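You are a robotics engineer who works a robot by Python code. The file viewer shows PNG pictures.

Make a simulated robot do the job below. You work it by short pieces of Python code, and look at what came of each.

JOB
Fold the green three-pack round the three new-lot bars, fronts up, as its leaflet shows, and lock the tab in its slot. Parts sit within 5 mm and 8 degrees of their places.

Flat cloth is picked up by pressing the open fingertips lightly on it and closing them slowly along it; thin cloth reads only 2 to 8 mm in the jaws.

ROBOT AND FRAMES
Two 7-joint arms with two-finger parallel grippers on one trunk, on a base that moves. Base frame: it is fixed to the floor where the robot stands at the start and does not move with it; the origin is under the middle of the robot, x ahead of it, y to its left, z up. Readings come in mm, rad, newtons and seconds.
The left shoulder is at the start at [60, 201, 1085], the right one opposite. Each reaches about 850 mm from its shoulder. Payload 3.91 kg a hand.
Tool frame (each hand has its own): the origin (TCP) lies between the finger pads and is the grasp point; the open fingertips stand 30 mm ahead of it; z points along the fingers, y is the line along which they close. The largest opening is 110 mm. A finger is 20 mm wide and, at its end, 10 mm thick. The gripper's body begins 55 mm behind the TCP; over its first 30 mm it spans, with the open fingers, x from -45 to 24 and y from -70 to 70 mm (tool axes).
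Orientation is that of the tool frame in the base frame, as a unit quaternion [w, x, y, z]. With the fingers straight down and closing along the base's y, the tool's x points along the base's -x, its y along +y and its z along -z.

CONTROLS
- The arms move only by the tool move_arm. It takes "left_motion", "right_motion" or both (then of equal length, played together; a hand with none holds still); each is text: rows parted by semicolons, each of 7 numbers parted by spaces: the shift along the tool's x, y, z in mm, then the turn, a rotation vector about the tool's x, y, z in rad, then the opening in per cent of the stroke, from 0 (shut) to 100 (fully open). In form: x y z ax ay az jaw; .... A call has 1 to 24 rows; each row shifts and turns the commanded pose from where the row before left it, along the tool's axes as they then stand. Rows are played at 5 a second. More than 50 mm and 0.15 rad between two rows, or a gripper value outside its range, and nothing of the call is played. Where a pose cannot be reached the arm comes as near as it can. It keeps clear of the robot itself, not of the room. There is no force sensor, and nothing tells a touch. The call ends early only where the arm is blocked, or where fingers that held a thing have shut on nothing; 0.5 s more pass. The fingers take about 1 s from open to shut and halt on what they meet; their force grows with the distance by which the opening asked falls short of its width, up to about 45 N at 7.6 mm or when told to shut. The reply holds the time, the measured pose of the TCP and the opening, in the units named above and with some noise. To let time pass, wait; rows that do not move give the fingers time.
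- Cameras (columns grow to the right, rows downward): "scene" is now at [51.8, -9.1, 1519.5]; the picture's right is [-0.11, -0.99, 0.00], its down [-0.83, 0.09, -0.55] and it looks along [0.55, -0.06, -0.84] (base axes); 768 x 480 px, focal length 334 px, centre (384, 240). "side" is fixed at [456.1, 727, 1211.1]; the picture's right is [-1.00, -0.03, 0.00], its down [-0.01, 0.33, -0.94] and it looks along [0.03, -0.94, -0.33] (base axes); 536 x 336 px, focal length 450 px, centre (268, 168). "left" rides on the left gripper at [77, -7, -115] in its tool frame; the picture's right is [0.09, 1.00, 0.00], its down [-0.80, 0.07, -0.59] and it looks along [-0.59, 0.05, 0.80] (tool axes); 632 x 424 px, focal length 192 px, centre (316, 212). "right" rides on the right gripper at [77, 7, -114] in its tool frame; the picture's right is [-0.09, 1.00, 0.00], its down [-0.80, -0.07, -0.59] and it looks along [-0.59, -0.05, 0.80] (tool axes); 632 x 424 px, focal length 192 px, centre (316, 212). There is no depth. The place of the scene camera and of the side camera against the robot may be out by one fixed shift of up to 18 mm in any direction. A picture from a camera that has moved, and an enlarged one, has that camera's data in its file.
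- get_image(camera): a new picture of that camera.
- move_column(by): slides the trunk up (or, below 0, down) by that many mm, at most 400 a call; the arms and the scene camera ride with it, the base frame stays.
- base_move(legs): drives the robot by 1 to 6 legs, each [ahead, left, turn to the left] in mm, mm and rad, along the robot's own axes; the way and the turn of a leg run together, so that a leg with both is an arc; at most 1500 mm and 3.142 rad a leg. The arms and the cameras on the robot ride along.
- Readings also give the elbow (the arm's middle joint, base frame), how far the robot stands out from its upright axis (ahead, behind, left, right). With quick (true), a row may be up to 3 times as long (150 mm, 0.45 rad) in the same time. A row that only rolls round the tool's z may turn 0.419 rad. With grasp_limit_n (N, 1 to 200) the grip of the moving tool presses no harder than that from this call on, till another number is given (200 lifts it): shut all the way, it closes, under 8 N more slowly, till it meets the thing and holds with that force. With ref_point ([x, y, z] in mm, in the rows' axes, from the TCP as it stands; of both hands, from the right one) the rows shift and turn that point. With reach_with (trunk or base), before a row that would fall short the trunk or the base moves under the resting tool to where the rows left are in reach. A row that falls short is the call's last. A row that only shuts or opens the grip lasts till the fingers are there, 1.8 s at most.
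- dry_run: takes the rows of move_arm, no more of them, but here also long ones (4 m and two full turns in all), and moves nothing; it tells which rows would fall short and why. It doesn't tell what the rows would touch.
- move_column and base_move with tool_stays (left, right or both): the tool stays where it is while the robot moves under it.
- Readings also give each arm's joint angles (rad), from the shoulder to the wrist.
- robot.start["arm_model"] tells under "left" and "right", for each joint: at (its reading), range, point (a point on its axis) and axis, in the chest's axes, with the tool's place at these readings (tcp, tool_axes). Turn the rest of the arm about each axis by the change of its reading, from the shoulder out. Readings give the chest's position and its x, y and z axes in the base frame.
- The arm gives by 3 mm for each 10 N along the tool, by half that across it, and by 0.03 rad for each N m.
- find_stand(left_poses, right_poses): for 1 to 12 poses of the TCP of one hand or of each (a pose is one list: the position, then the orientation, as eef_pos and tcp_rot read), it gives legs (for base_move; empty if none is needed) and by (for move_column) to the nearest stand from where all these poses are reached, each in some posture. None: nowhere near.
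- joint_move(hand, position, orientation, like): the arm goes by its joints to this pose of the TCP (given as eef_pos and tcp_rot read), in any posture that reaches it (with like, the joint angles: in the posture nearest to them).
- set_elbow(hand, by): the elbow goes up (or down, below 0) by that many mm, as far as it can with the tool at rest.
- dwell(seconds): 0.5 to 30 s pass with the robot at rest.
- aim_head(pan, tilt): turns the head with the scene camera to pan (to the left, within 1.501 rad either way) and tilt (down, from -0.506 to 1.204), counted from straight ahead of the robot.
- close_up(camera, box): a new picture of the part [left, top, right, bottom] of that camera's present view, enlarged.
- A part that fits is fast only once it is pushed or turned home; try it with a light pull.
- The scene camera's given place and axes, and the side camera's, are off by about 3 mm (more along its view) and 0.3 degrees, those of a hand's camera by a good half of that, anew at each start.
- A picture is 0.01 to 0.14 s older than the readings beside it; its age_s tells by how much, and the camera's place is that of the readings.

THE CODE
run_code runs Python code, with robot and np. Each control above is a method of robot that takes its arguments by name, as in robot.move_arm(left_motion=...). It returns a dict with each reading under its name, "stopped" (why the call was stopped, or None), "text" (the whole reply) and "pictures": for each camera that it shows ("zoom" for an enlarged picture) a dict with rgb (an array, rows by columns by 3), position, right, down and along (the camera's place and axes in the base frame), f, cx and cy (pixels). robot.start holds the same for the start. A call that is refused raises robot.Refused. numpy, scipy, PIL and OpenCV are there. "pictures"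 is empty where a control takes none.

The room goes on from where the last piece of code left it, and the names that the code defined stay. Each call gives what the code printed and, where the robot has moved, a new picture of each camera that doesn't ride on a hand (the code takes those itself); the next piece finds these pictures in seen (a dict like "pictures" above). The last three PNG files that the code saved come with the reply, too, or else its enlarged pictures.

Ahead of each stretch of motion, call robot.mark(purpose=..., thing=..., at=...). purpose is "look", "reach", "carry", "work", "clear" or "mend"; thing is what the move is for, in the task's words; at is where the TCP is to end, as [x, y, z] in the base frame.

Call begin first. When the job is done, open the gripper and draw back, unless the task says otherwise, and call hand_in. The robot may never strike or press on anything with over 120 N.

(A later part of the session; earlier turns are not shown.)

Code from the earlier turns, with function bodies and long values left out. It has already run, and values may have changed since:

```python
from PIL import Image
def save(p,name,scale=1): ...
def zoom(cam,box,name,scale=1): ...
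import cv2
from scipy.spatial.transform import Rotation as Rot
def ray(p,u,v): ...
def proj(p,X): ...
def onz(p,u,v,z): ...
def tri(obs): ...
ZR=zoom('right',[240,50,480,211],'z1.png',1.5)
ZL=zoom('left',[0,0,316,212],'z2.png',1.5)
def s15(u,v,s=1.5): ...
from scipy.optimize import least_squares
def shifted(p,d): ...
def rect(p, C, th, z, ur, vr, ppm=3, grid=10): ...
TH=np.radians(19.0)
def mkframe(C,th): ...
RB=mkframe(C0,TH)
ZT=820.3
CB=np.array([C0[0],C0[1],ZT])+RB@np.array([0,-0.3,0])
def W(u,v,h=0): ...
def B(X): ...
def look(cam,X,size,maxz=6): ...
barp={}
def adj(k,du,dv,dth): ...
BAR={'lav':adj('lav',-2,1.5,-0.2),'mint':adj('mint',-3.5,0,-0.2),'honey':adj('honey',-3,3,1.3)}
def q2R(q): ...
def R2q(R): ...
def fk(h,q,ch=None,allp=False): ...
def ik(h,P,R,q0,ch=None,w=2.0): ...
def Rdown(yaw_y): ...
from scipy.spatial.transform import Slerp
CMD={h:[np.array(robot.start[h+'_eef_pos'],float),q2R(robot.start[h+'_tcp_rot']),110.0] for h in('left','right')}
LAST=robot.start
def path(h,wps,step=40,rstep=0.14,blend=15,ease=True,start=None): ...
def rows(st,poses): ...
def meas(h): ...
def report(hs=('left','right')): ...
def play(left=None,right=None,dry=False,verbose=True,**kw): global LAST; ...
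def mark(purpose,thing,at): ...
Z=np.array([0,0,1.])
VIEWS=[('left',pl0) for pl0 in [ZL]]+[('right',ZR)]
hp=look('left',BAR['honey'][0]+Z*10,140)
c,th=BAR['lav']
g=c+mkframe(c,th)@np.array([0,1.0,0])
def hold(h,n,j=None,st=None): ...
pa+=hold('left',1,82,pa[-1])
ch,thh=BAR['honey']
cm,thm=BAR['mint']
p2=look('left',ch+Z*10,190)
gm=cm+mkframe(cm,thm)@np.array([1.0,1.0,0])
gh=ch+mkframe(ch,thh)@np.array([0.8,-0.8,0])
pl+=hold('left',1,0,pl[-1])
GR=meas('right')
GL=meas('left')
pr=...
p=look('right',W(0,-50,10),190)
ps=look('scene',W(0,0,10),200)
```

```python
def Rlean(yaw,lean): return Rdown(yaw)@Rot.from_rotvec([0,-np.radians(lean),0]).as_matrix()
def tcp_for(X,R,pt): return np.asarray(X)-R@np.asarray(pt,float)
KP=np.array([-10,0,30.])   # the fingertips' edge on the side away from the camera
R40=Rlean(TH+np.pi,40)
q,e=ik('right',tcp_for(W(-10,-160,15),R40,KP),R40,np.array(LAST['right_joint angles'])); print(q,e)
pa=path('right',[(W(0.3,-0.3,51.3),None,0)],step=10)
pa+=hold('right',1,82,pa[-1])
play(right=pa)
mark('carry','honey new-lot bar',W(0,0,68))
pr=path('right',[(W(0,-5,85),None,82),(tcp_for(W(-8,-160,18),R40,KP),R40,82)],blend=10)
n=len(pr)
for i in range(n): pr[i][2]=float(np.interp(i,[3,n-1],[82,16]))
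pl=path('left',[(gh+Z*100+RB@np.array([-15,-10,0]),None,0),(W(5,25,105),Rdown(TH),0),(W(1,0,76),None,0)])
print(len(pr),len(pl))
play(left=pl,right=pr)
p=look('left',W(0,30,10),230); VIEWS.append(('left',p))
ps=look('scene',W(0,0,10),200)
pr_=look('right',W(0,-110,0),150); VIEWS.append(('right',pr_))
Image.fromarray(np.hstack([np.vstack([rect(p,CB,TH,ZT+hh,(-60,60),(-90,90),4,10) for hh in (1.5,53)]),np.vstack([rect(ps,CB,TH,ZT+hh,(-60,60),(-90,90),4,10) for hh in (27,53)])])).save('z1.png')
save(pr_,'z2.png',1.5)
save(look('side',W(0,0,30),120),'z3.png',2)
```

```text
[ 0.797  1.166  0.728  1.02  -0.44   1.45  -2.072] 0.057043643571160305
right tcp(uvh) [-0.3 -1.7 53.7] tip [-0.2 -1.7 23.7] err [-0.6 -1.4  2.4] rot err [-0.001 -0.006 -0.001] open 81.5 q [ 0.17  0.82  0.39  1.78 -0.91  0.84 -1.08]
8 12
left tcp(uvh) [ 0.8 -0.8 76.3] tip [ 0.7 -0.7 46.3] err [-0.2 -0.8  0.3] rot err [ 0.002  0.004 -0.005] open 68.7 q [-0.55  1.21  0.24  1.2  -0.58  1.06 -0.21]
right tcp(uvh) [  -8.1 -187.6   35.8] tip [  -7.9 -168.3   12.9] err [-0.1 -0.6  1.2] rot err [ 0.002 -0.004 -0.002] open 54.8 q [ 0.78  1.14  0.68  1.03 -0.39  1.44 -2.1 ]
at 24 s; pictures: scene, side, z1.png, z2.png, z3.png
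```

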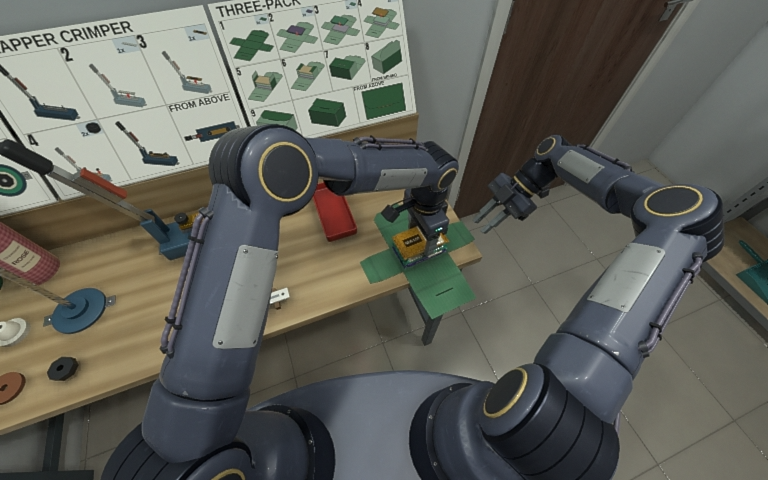

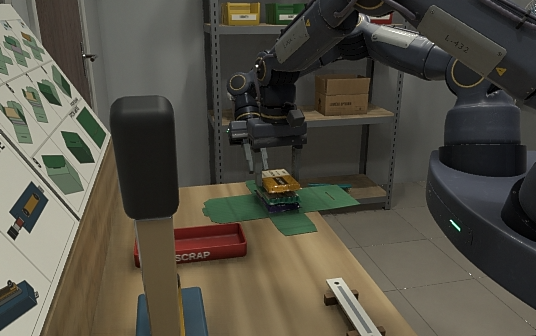

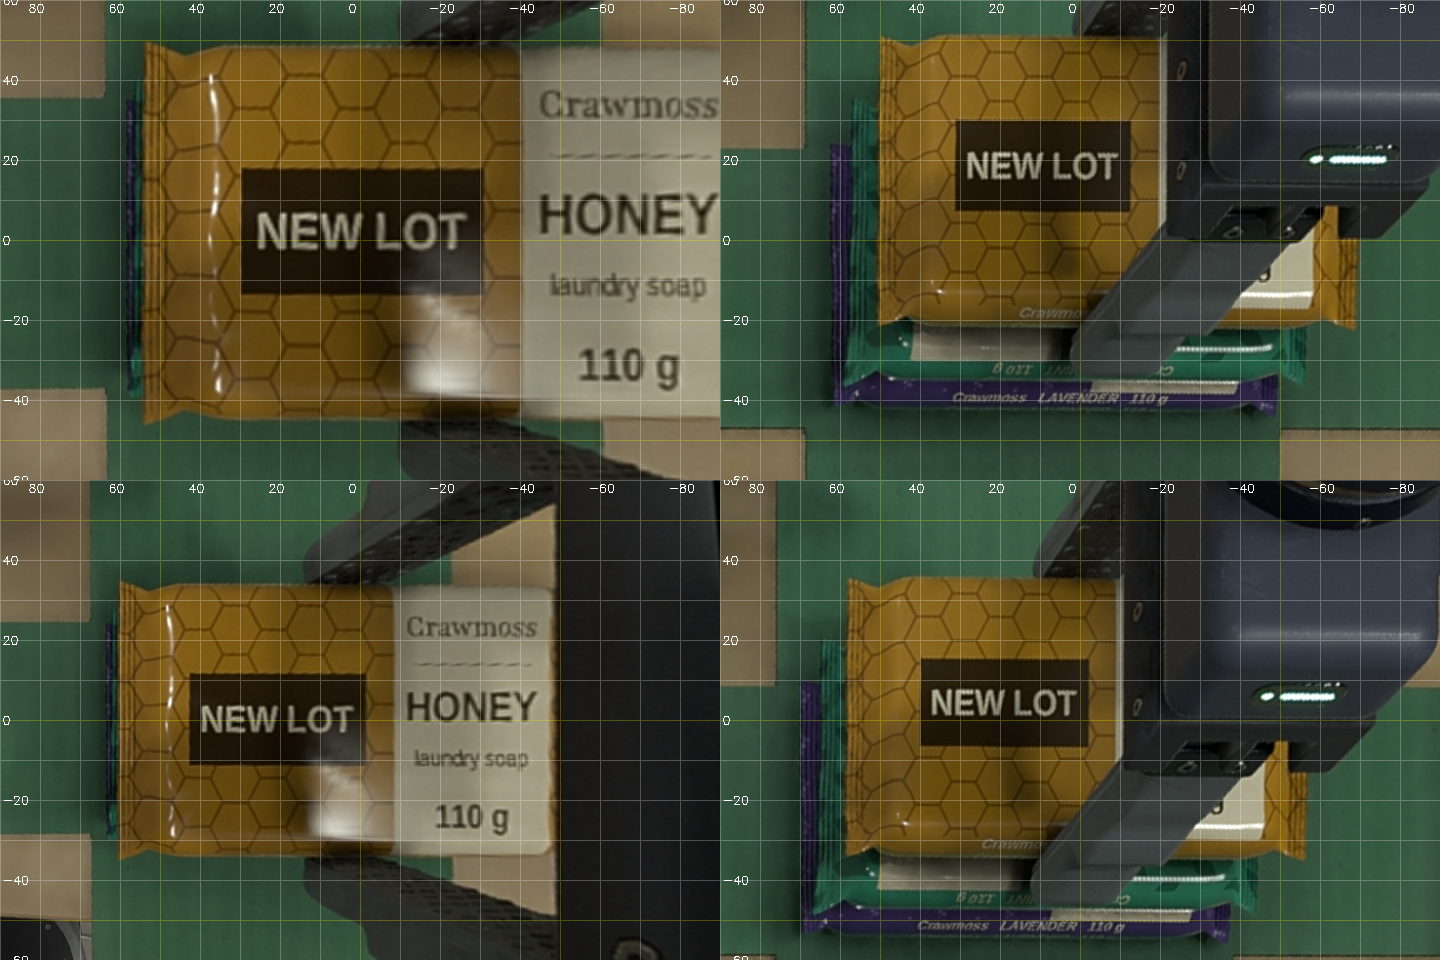

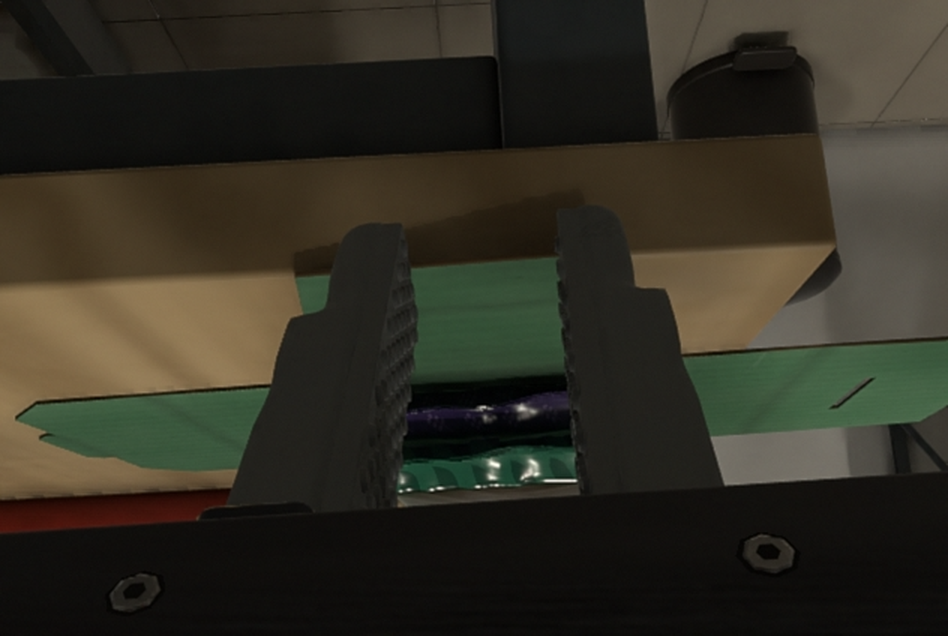

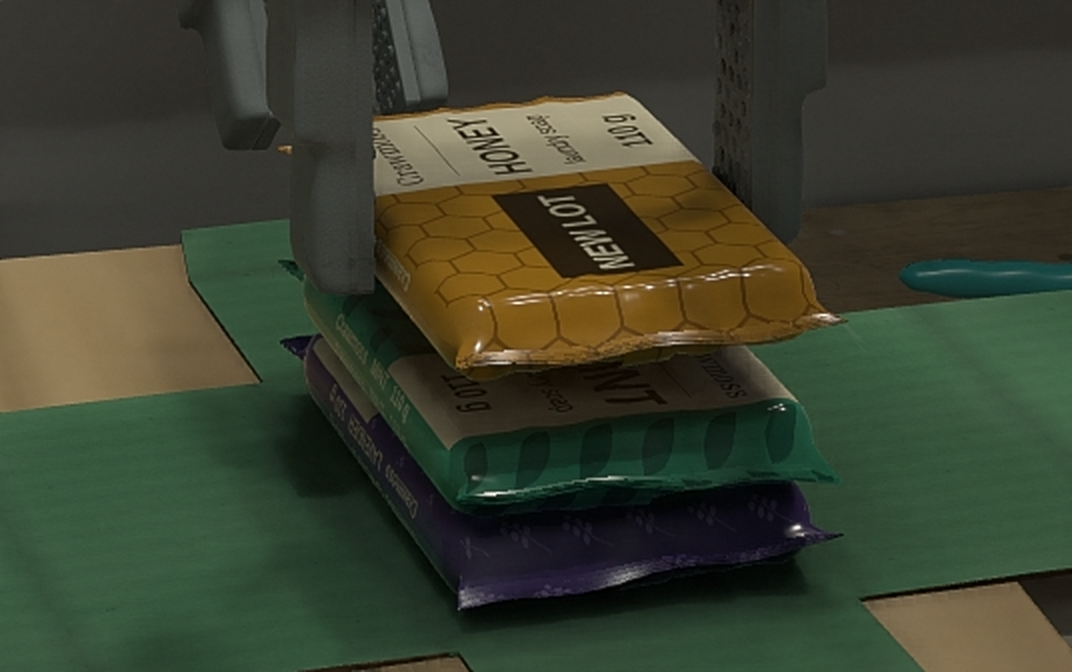

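```python
pl=path('left',[(W(0.4,0,67),None,0)],step=10)
play(left=pl)
def Kpose(u,v,h,R,j=None,pt=KP): return (tcp_for(W(u,v,h),R,pt),R,j)
def arc(r,deg,sgn): 
    a=np.radians(deg); return sgn*(61+r*np.cos(a)+0.75*np.sin(a)), 0.75+r*np.sin(a)-0.75*np.cos(a)
mark('work','right side wall of the three-pack',Kpose(0,-62,45,R40)[0])
pr=path('right',[Kpose(-12,-153,-8,R40,16),Kpose(-12,-139.5,-8,R40,16)],step=12,blend=3)
pr+=path('right',[Kpose(-12,-139,3,R40,16)]+[Kpose(-12+d/6,*arc(75-d/8,d,-1),R40,16) for d in (10,20,30,40,50)],step=12,blend=2,start=pr[-1])
play(right=pr,grasp_limit_n=200)
def shots(X,size=160,cams=('scene','side','right'),sc=1.5):
    out={}
    for i,c in enumerate(cams):
        out[c]=look(c,X,size); save(out[c],f'z{i+1}.png',{'scene':1.3,'side':1.8}.get(c,1.5))
    return out
S=shots(W(0,-70,30))
```

```text
left tcp(uvh) [ 1.5 -1.  68. ] tip [ 1.4 -1.  38. ] err [ 1.1 -1.   1. ] rot err [ 0.002  0.004 -0.005] open 68.7 q [-0.55  1.22  0.24  1.2  -0.58  1.05 -0.21]
right tcp(uvh) [  -3.3 -132.9   71.4] tip [  -3.1 -113.6   48.4] err [ 0.4 -0.1  1.9] rot err [ 0.    -0.009  0.001] open 15.8 q [ 0.76  1.03  0.73  1.25 -0.36  1.33 -1.97]
at 29 s; pictures: scene, side, z1.png, z2.png, z3.png
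```

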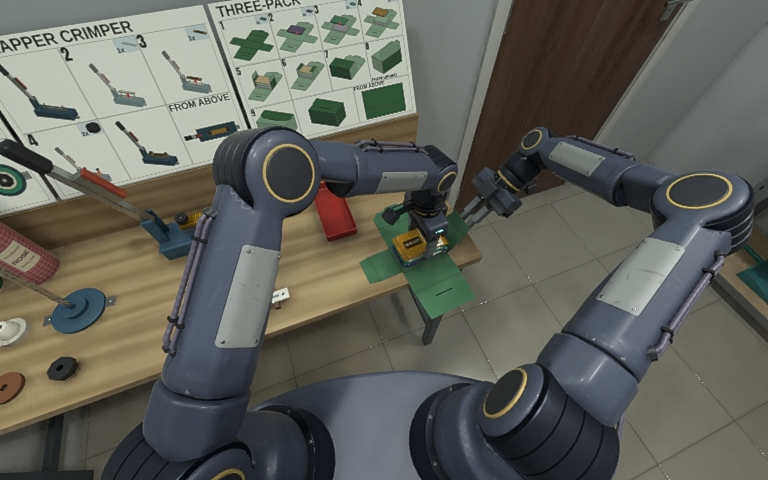

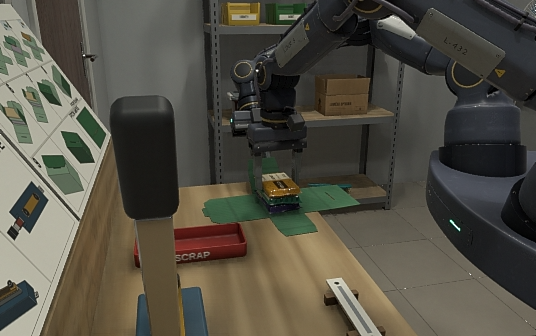

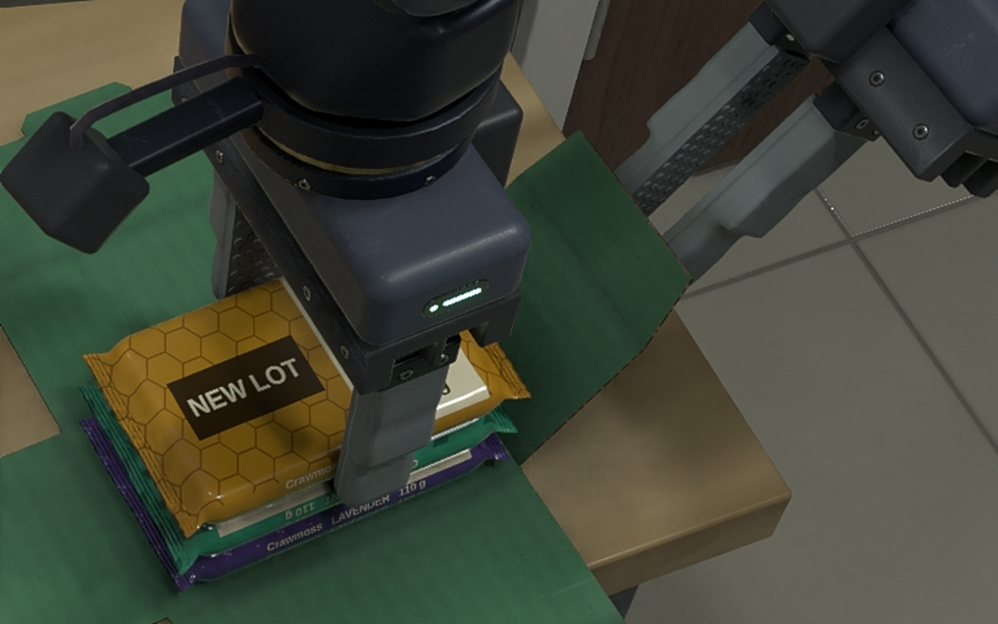

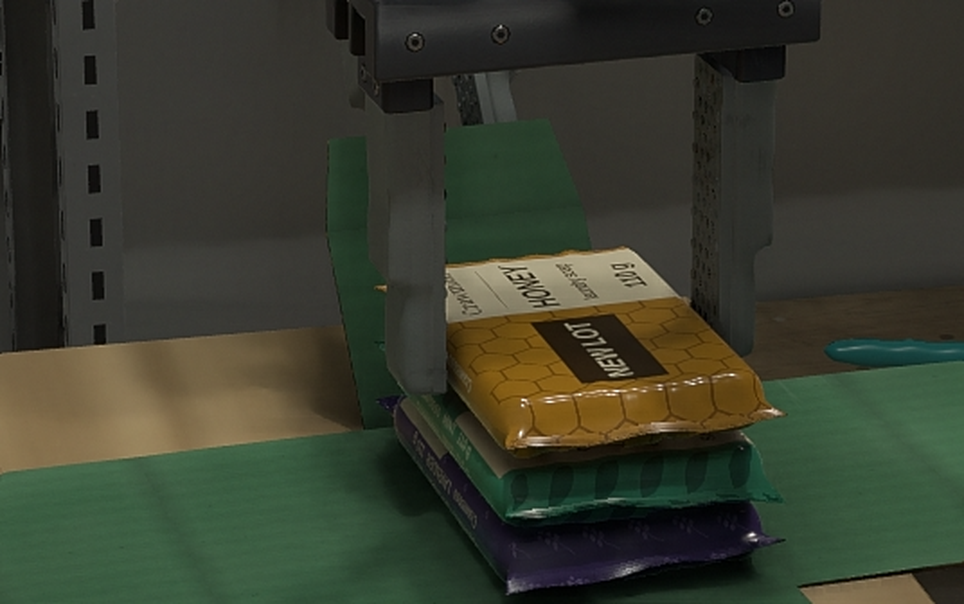

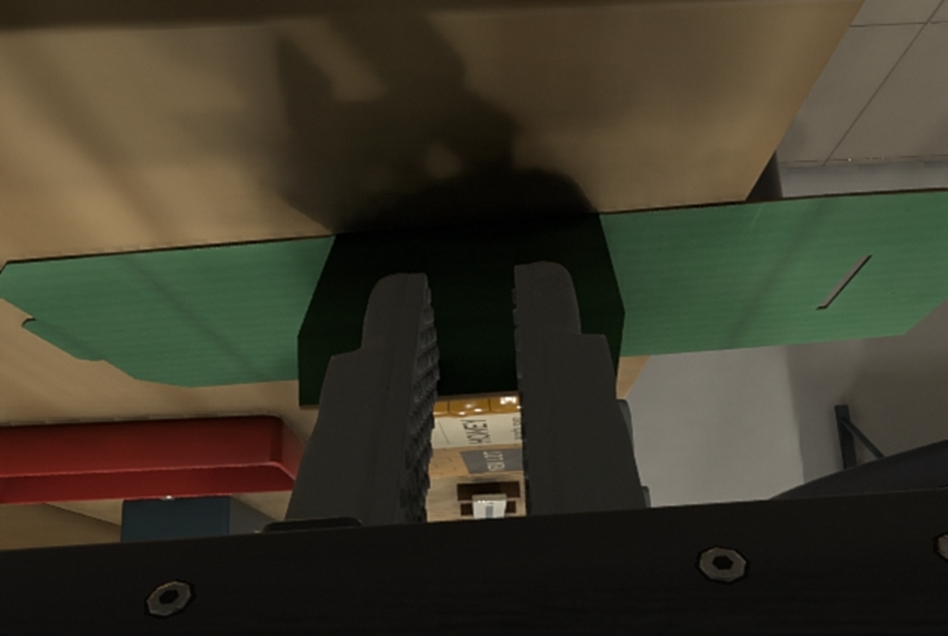

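```python
G=dict(bu=37.3,bv=61.0,sw=55.0,ear=27.3,fw=58.2,ft=69.5,bw=60.0,lid=50.0,tab=8.5,slot=25.6)
ST=dict(du=0,dv=0,dth=0,L1=0,L2=0,R1=0,R2=0,F1=0,F2=0,B1=0,B2=0,B3=0)
def model(st):
    """polygons (blank frame, mid-plane) and named points"""
    polys={};N={}
    def chain(s0,lens,angs):
        p=np.array([s0,0.75]);a=0;out=[p]
        for l,an in zip(lens,angs):
            a+=np.radians(an); p=p+l*np.array([np.cos(a),np.sin(a)]); out.append(p)
        return out
    for k,sg in(('L',1),('R',-1)):
        c=chain(G['bv'],[G['sw'],G['ear']],[st[k+'1'],st[k+'2']])
        for i,w in enumerate((36.2,36.2,31.5)):
            N[f'{k}{i}f']=[-w,sg*c[i][0],c[i][1]];N[f'{k}{i}b']=[w,sg*c[i][0],c[i][1]]
        polys[k+'1']=[N[k+x] for x in('0f','1f','1b','0b')];polys[k+'2']=[N[k+x] for x in('1f','2f','2b','1b')]
    c=chain(G['bu'],[G['fw'],G['ft']],[st['F1'],st['F2']])
    d=(c[2]-c[1])/G['ft']; c+=[c[1]+d*(G['slot']-1.8),c[1]+d*(G['slot']+1.8)]
    for i,w in enumerate((61.5,61.5,57.5,22.3,22.3)):
        N[f'F{i}l']=[-c[i][0],w,c[i][1]];N[f'F{i}r']=[-c[i][0],-w,c[i][1]]
    polys['F1']=[N['F'+x] for x in('0l','1l','1r','0r')];polys['F2']=[N['F'+x] for x in('1l','2l','2r','1r')];polys['slot']=[N['F'+x] for x in('3l','4l','4r','3r')]
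    c=chain(G['bu'],[G['bw'],G['lid'],G['tab']],[st['B1'],st['B2'],st['B3']])
    c+=[c[2]+(c[1]-c[2])*16/G['lid'],c[2],(c[2]+c[3])/2]
    for i,w in enumerate((61.5,61.5,45.5,17,61.5,21,21)):
        N[f'B{i}l']=[c[i][0],w,c[i][1]];N[f'B{i}r']=[c[i][0],-w,c[i][1]]
    polys['B1']=[N['B'+x] for x in('0l','1l','1r','0r')];polys['B2']=[N['B'+x] for x in('1l','4l','2l','2r','4r','1r')];polys['B3']=[N['B'+x] for x in('5l','6l','3l','3r','6r','5r')]
    Rz=mkframe(None,np.radians(st['dth'])); t=np.array([st['du'],st['dv'],st.get('dh',0)])
    f=lambda p: CB+(np.array(p,float)@Rz.T+t)@RB.T
    return {k:f(v) for k,v in polys.items()},{k:f(v) for k,v in N.items()}
def overlay(p,st,name,scale=1.5,keys=None,gamma=1.0):
    im=np.asarray(p['rgb']).astype(np.uint8)
    if gamma!=1: im=(255*(im/255.)**gamma).astype(np.uint8)
    im=cv2.resize(im,None,fx=scale,fy=scale,interpolation=cv2.INTER_CUBIC)
    if st is not None:
        for k,v in model(st)[0].items():
            if keys and k not in keys: continue
            if ((v-p['position'])@np.array(p['along'])).min()<5: continue
            cv2.polylines(im,[np.round((proj(p,v)*scale-0.5)*16).astype(np.int32)],True,(255,60,255),1,cv2.LINE_AA,4)
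    if name: Image.fromarray(im).save(name)
    return im
pr=path('right',[Kpose(0,*arc(r_,d,-1),R40,16) for r_,d in ((62,60),(53,70),(46,80),(44,88),(44,93))],step=12,blend=2)
play(right=pr)
S={c:look(c,W(0,-50,35),160) for c in('scene','side','right','left')}
ST['R1']=93
overlay(S['scene'],ST,'z1.png',1.3);overlay(S['side'],ST,'z2.png',1.8);overlay(S['right'],ST,'z3.png',1.5,gamma=0.6)
```

```text
right tcp(uvh) [ -0.6 -85.5  63.1] tip [ -0.4 -66.3  40.1] err [-0.6  0.9  1.8] rot err [-0.    -0.009 -0.001] open 15.8 q [ 0.74  1.02  0.72  1.38 -0.36  1.21 -1.9 ]
at 31 s; pictures: scene, side, z1.png, z2.png, z3.png
```

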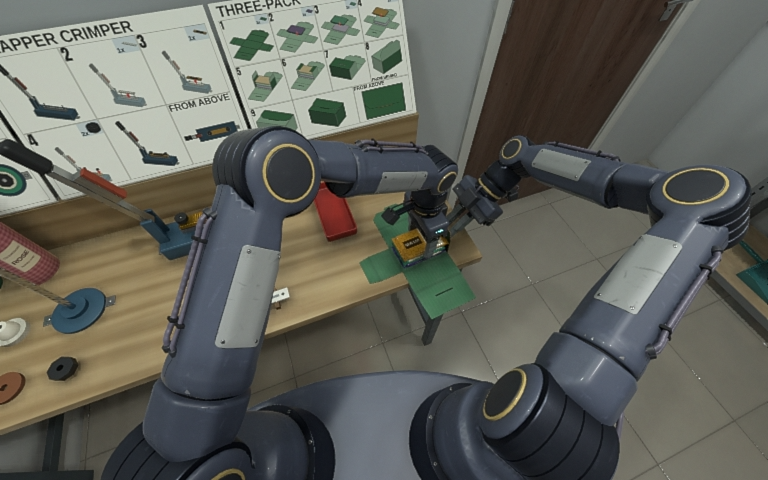

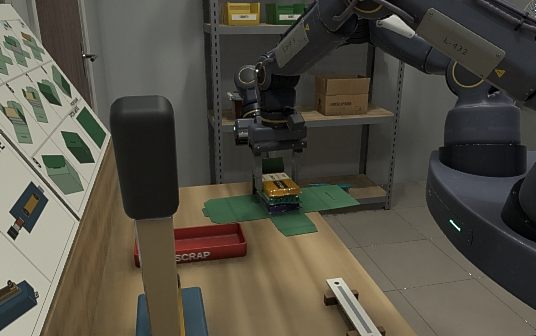

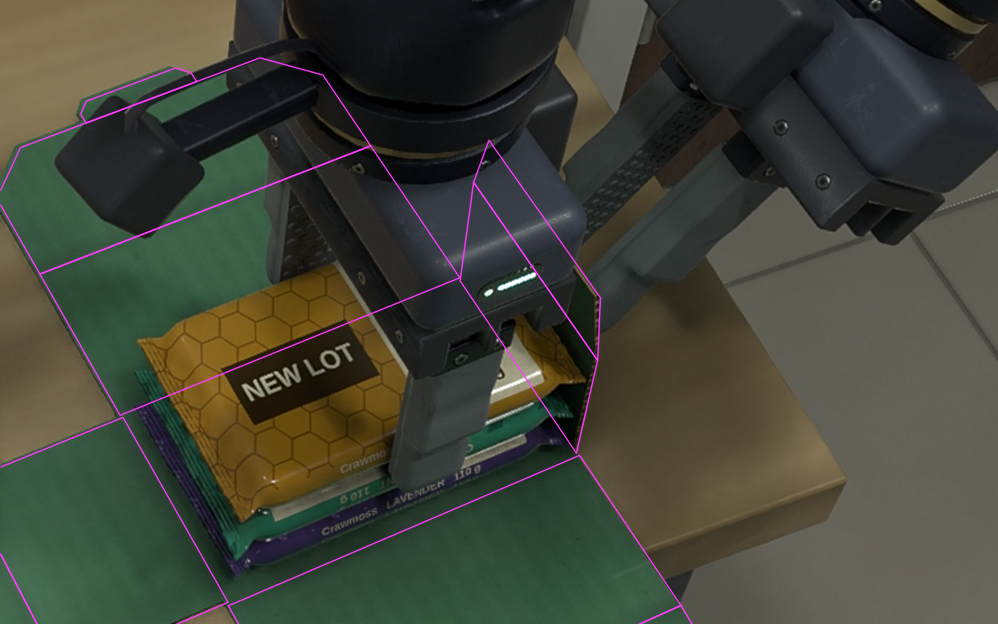

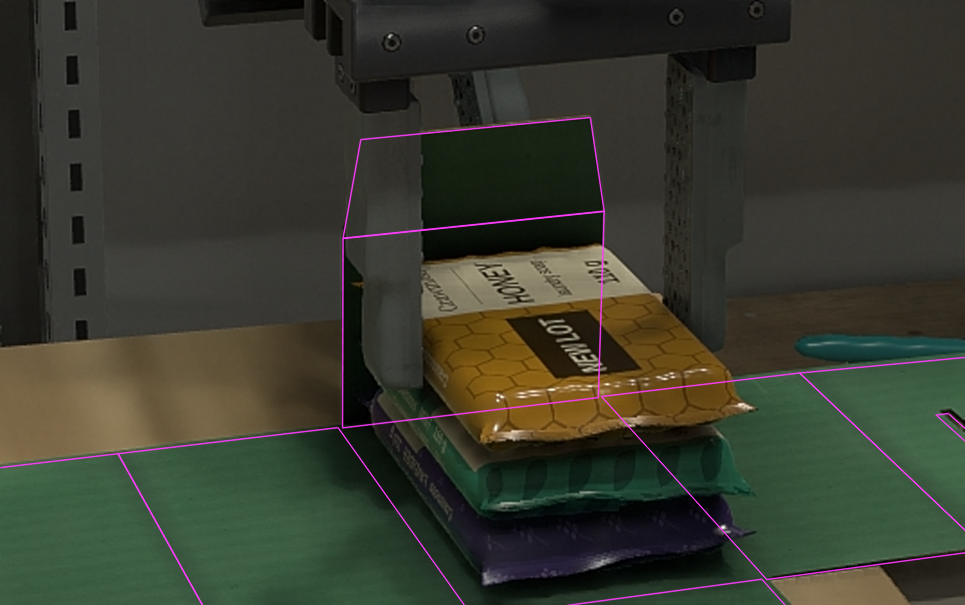

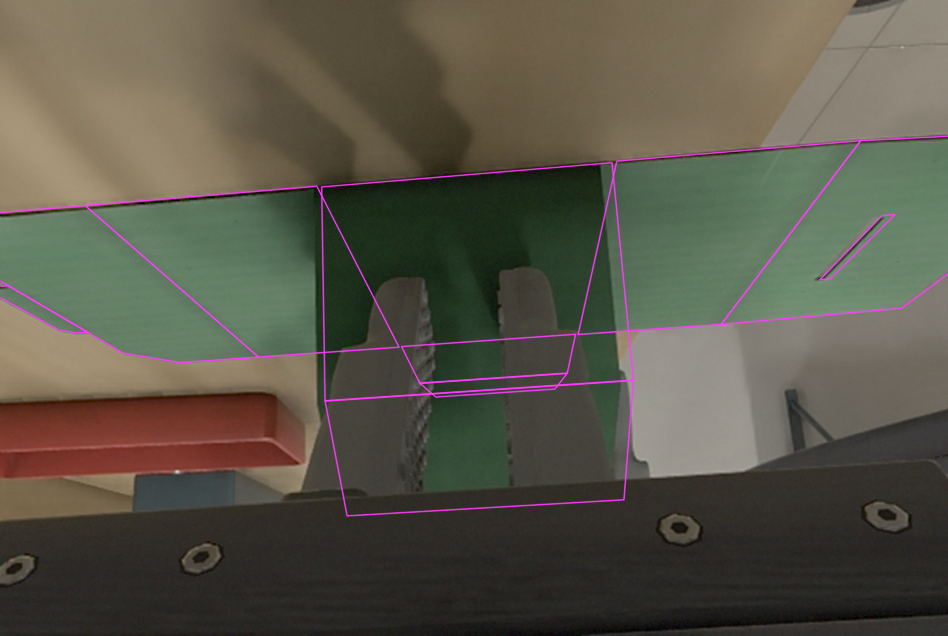

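```python
mark('reach','top flap of the right side wall',Kpose(0,-85,70,R40)[0])
pr=path('right',[Kpose(0,-76,48,R40,16),Kpose(0,-85,70,R40,16)],step=20,blend=4)
play(right=pr)
S={c:look(c,W(0,-50,35),160) for c in('scene','side','right','left')}
ST['R1']=90
overlay(S['scene'],ST,'z1.png',1.3,keys=('R1','R2'));overlay(S['side'],ST,'z2.png',1.8,keys=('R1','R2'));overlay(S['right'],ST,'z3.png',1.5,gamma=0.6,keys=('R1','R2'))
```

```text
right tcp(uvh) [  -1.6 -110.9   87.7] tip [ -1.4 -91.6  64.8] err [-1.6  1.   1.1] rot err [ 0.002 -0.007 -0.001] open 15.8 q [ 0.75  0.99  0.74  1.31 -0.34  1.31 -1.92]
at 32 s; pictures: scene, side, z1.png, z2.png, z3.png
```

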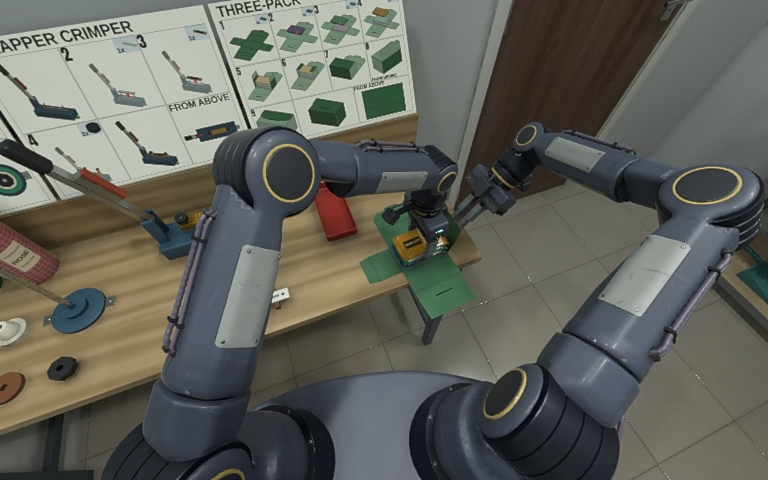

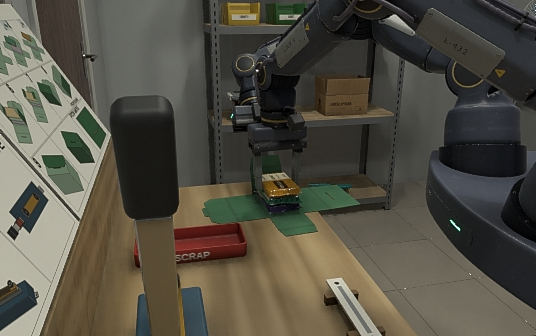

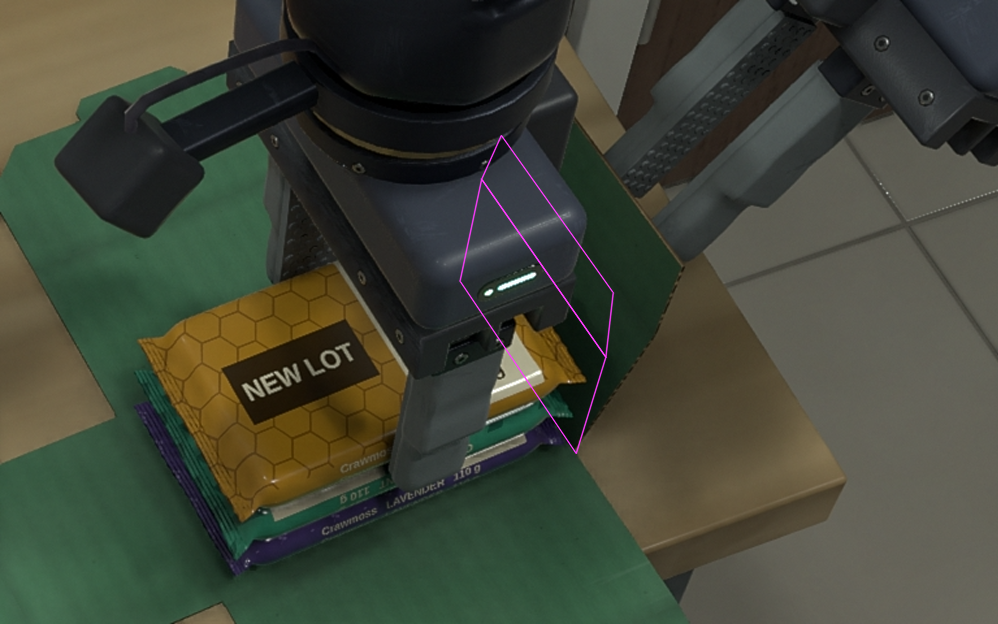

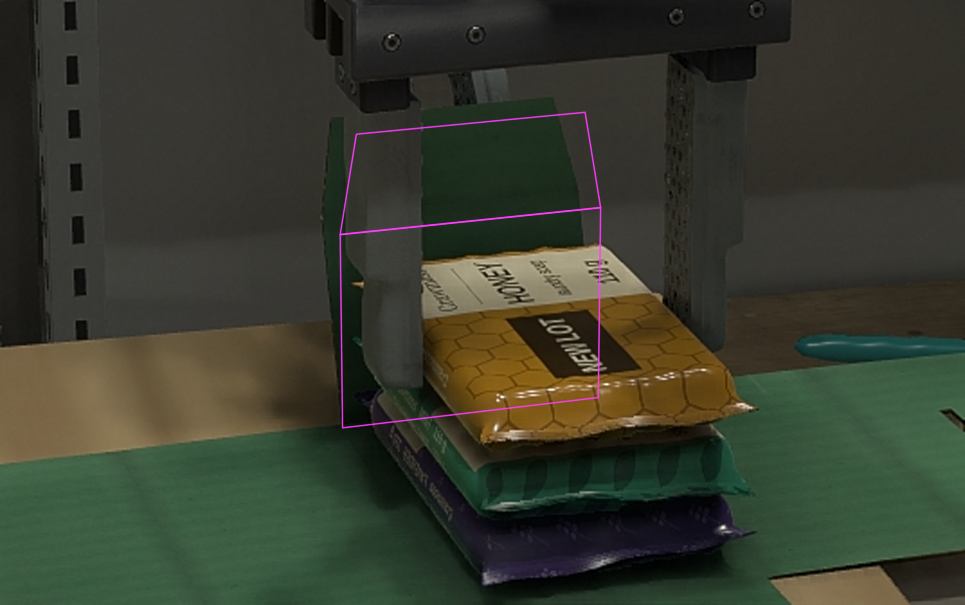

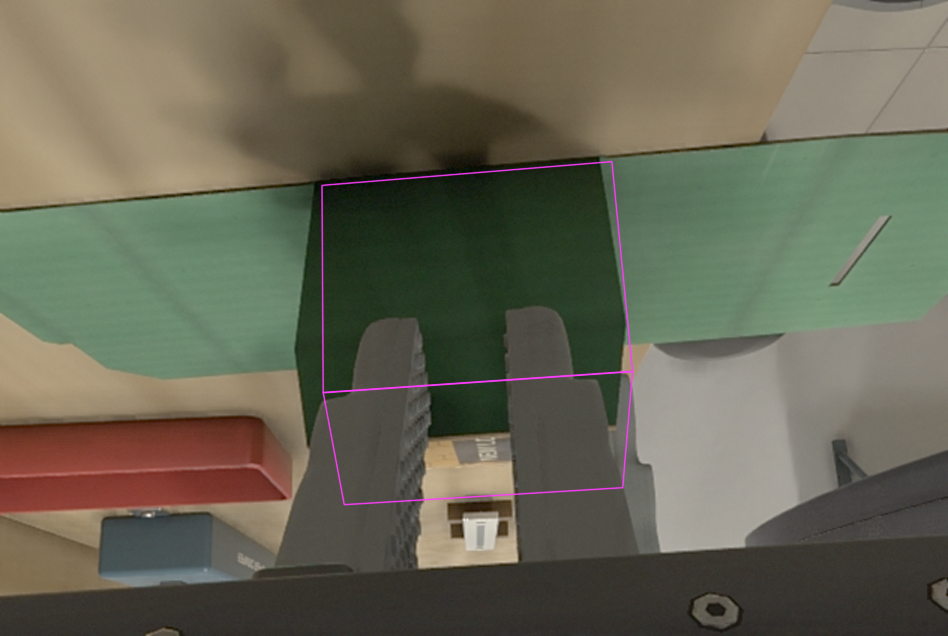

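```python
def fit(obs,keys,st=None,verbose=True):
    st=dict(ST if st is None else st)
    def f(x):
        s=dict(st); s.update(zip(keys,x)); N=model(s)[1]
        return np.concatenate([(proj(p,N[k])-np.array(uv)/sc)*np.linalg.norm(N[k]-p['position'])/p['f'] for p,sc,k,uv in obs])
    r=least_squares(f,[st.get(k,0) for k in keys]); st.update(zip(keys,r.x))
    if verbose: print(dict(zip(keys,r.x.round(1))),'res mm',r.fun.round(1))
    return st
fit([(S['scene'],1.3,'R2f',(683,264)),(S['side'],1.8,'R2f',(553,97)),(S['side'],1.8,'R2b',(330,117))],['R1','R2'])
fit([(S['scene'],1.3,'R2f',(683,264)),(S['side'],1.8,'R2f',(553,97)),(S['side'],1.8,'R2b',(330,117))],['R1'])
p,r,o=meas('right'); k=B(p+r@KP); print(k,np.degrees(np.arctan2(k[2]-0.75,-k[1]-61.75)))
overlay(look('right',p+r@KP,50),None,'z1.png',1.5,gamma=0.5)
```

```text
{'R1': np.float64(72.2), 'R2': np.float64(0.0)} res mm [0.7 1.7 0.6 0.5 0.4 0.8]
{'R1': np.float64(72.2)} res mm [0.7 1.7 0.6 0.5 0.4 0.8]
[ -1.397 -83.949  71.195] 72.50870835581439
at 32 s; pictures: z1.png
```

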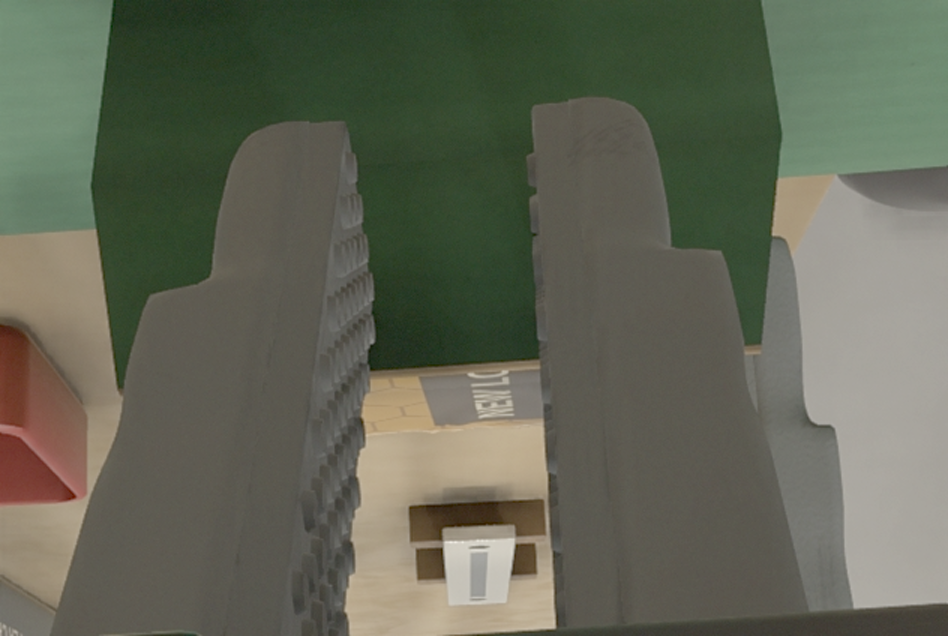

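```python
mark('look','spring-back of the right side wall',Kpose(0,-108,58,R40)[0])
pr=path('right',[Kpose(0,-108,58,R40,16)],step=20,blend=4)
play(right=pr)
S={c:look(c,W(0,-50,35),160) for c in('scene','side','right','left')}
ST['R1']=60
overlay(S['scene'],ST,'z1.png',1.3,keys=('R1','R2'));overlay(S['side'],ST,'z2.png',1.8,keys=('R1','R2'));overlay(S['right'],ST,'z3.png',1.5,gamma=0.6,keys=('R1','R2'))
```

```text
right tcp(uvh) [  -0.9 -135.8   74.3] tip [  -0.7 -116.5   51.4] err [-0.9 -0.8 -0.3] rot err [ 0.002 -0.007 -0.001] open 15.8 q [ 0.76  1.03  0.72  1.23 -0.35  1.35 -1.97]
at 33 s; pictures: scene, side, z1.png, z2.png, z3.png
```

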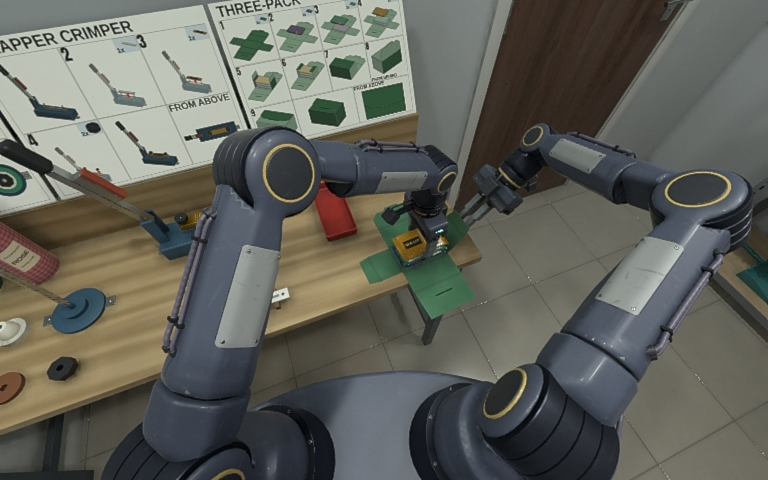

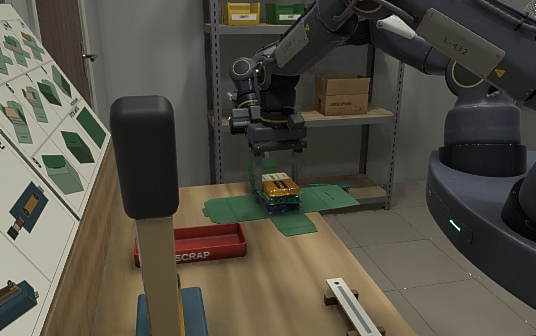

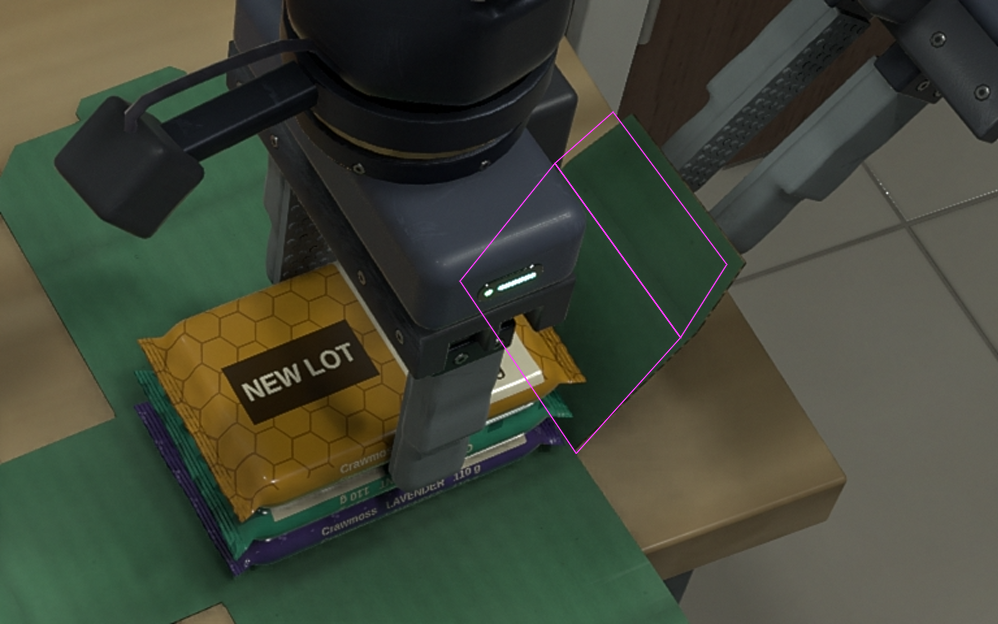

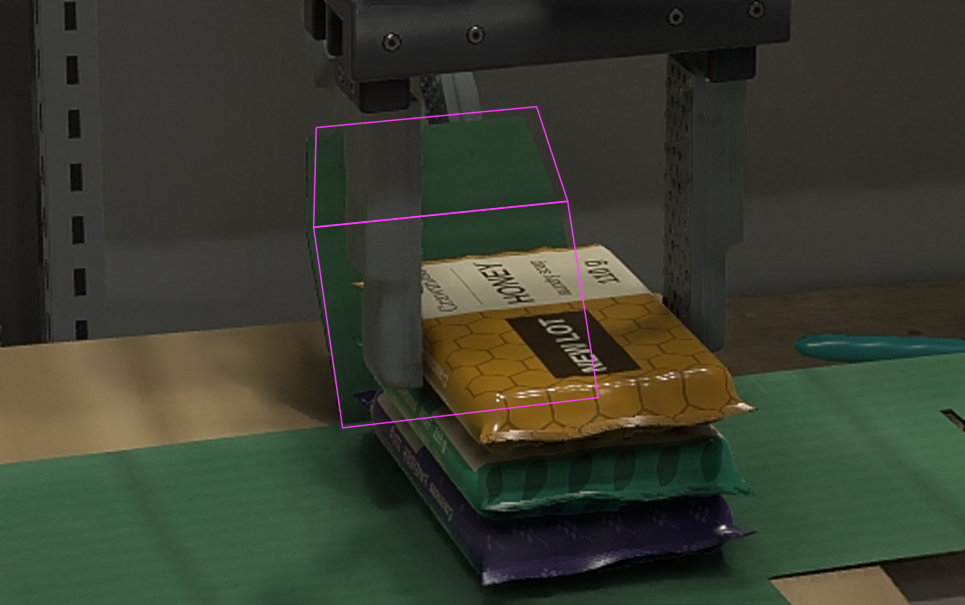

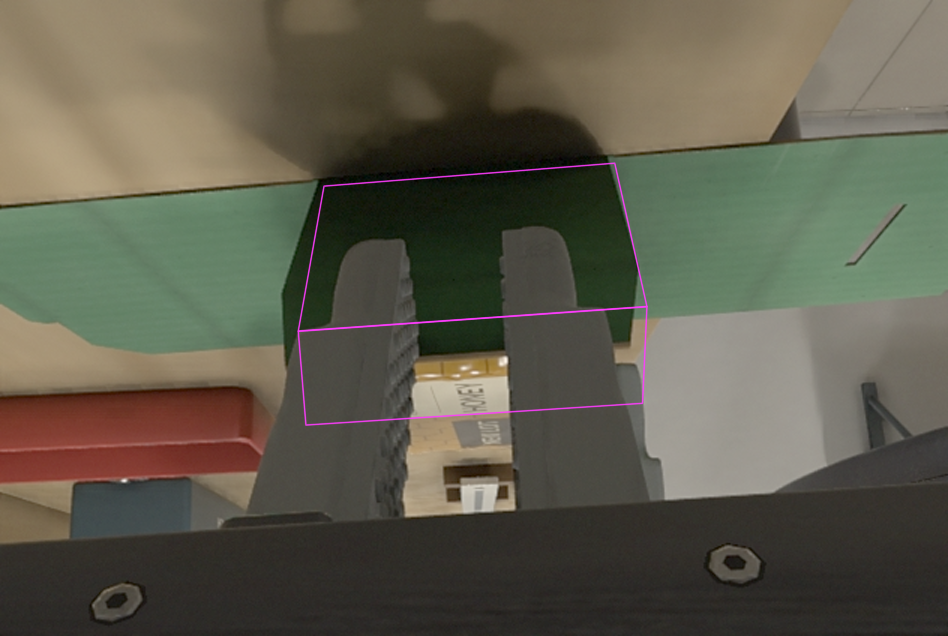

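```python
ob=[(S['scene'],1.3,'R2f',(744,264)),(S['scene'],1.3,'R2b',(632,114)),(S['side'],1.8,'R2f',(527,115)),(S['side'],1.8,'R2b',(308,136))]
fit(ob,['R1','R2']); ST=fit(ob,['R1'])
p,r,o=meas('right'); k=B(p+r@KP); print(k,np.degrees(np.arctan2(k[2]-0.75,-k[1]-61.75)))
overlay(look('right',p+r@KP,50),None,'z1.png',1.5,gamma=0.5)
overlay(look('scene',p+r@KP,50),None,'z2.png',1.5,gamma=0.7)
```

```text
{'R1': np.float64(53.7), 'R2': np.float64(-0.0)} res mm [ 0.3  0.3 -0.2 -0.1  0.3  0.2  0.4  0.1]
{'R1': np.float64(53.7)} res mm [ 0.3  0.3 -0.2 -0.1  0.3  0.2  0.4  0.1]
[  -0.757 -108.812   57.795] 50.47709925725791
at 33 s; pictures: z1.png, z2.png
```

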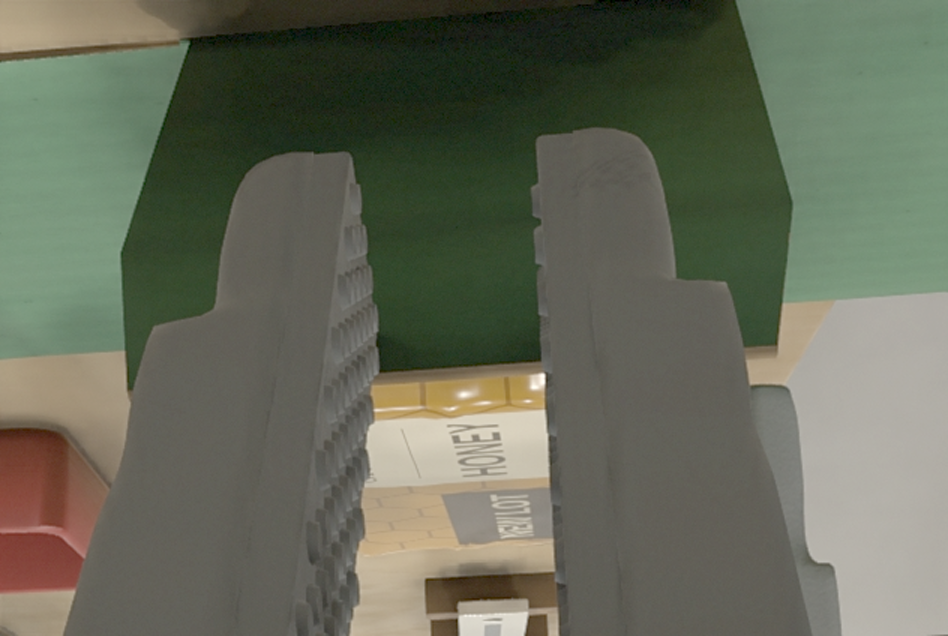

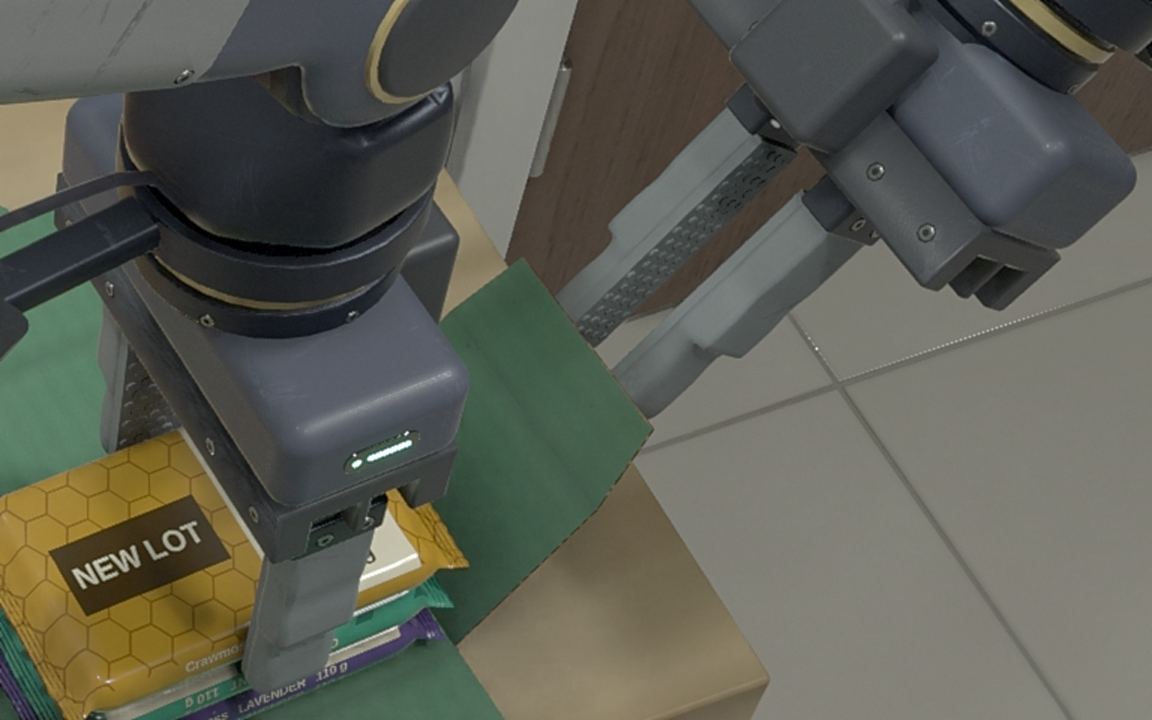

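```python
RH=Rdown(TH+np.pi/2)   # closing across the pack, camera toward the robot
RL0=Rdown(TH)
def T(u,v,h,R,j=None): return (tcp_for(W(u,v,h),R,[0,0,30]),R,j)
mark('clear','honey new-lot bar',Kpose(0,148,5,RL0)[0])
play(left=hold('left',1,84),grasp_limit_n=200)
pl=path('left',[T(0,30,58,RL0,84),T(0,90,50,RL0,70),Kpose(0,148,5,RL0,30)],step=35,blend=12)
Rm=Slerp([0,1],Rot.from_matrix([R40,RH]))
pr=path('right',[T(3,-118,82,Rm(0.2).as_matrix(),20),T(15,-88,84,Rm(0.85).as_matrix(),80),T(18,-80,62,RH,80)],blend=8,ease=False)
pr+=path('right',[T(18,-55,61,RH,80),T(19,-23,58,RH,80)],step=20,blend=5,start=pr[-1])
print(len(pl),len(pr))
r=play(left=pl,right=pr,dry=True)
if 'every row' in r['text']:
    mark('work','right side wall of the three-pack',pr[-1][0])
    play(left=pl,right=pr)
    S={'side':look('side',W(0,143,10),60),'left':look('left',W(0,143,0),80),'scene':look('scene',W(0,0,40),200),'right':look('right',W(10,-20,50),140)}
    ST['R1']=90
    overlay(S['side'],ST,'z1.png',2,keys=('L1','L2'));overlay(S['left'],ST,'z2.png',1.5,keys=('L1','L2'));overlay(S['right'],ST,'z3.png',1.5,gamma=0.7,keys=('R1','R2'))
```

```text
left tcp(uvh) [ 0.2 -0.3 68. ] tip [ 0.1 -0.2 38. ] err [-0.2 -0.3  1. ] rot err [ 0.002  0.001 -0.003] open 83.7 q [-0.56  1.22  0.23  1.2  -0.58  1.04 -0.2 ]
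7 18
every row is in reach
left tcp(uvh) [  0.  157.8  35. ] tip [  0.  157.8   5. ] err [ 0.  -0.2  0. ] rot err [ 0.     0.    -0.003] open 30.3 q [-0.35  0.96  0.15  1.79 -0.73  0.7  -0.16]
right tcp(uvh) [ 19.7 -21.6  88.8] tip [ 19.7 -21.5  58.8] err [0.7 1.4 0.8] rot err [ 0.002 -0.     0.   ] open 79.6 q [-0.05  0.74  0.08  1.68 -0.55  0.84  0.17]
at 38 s; pictures: scene, side, z1.png, z2.png, z3.png
```

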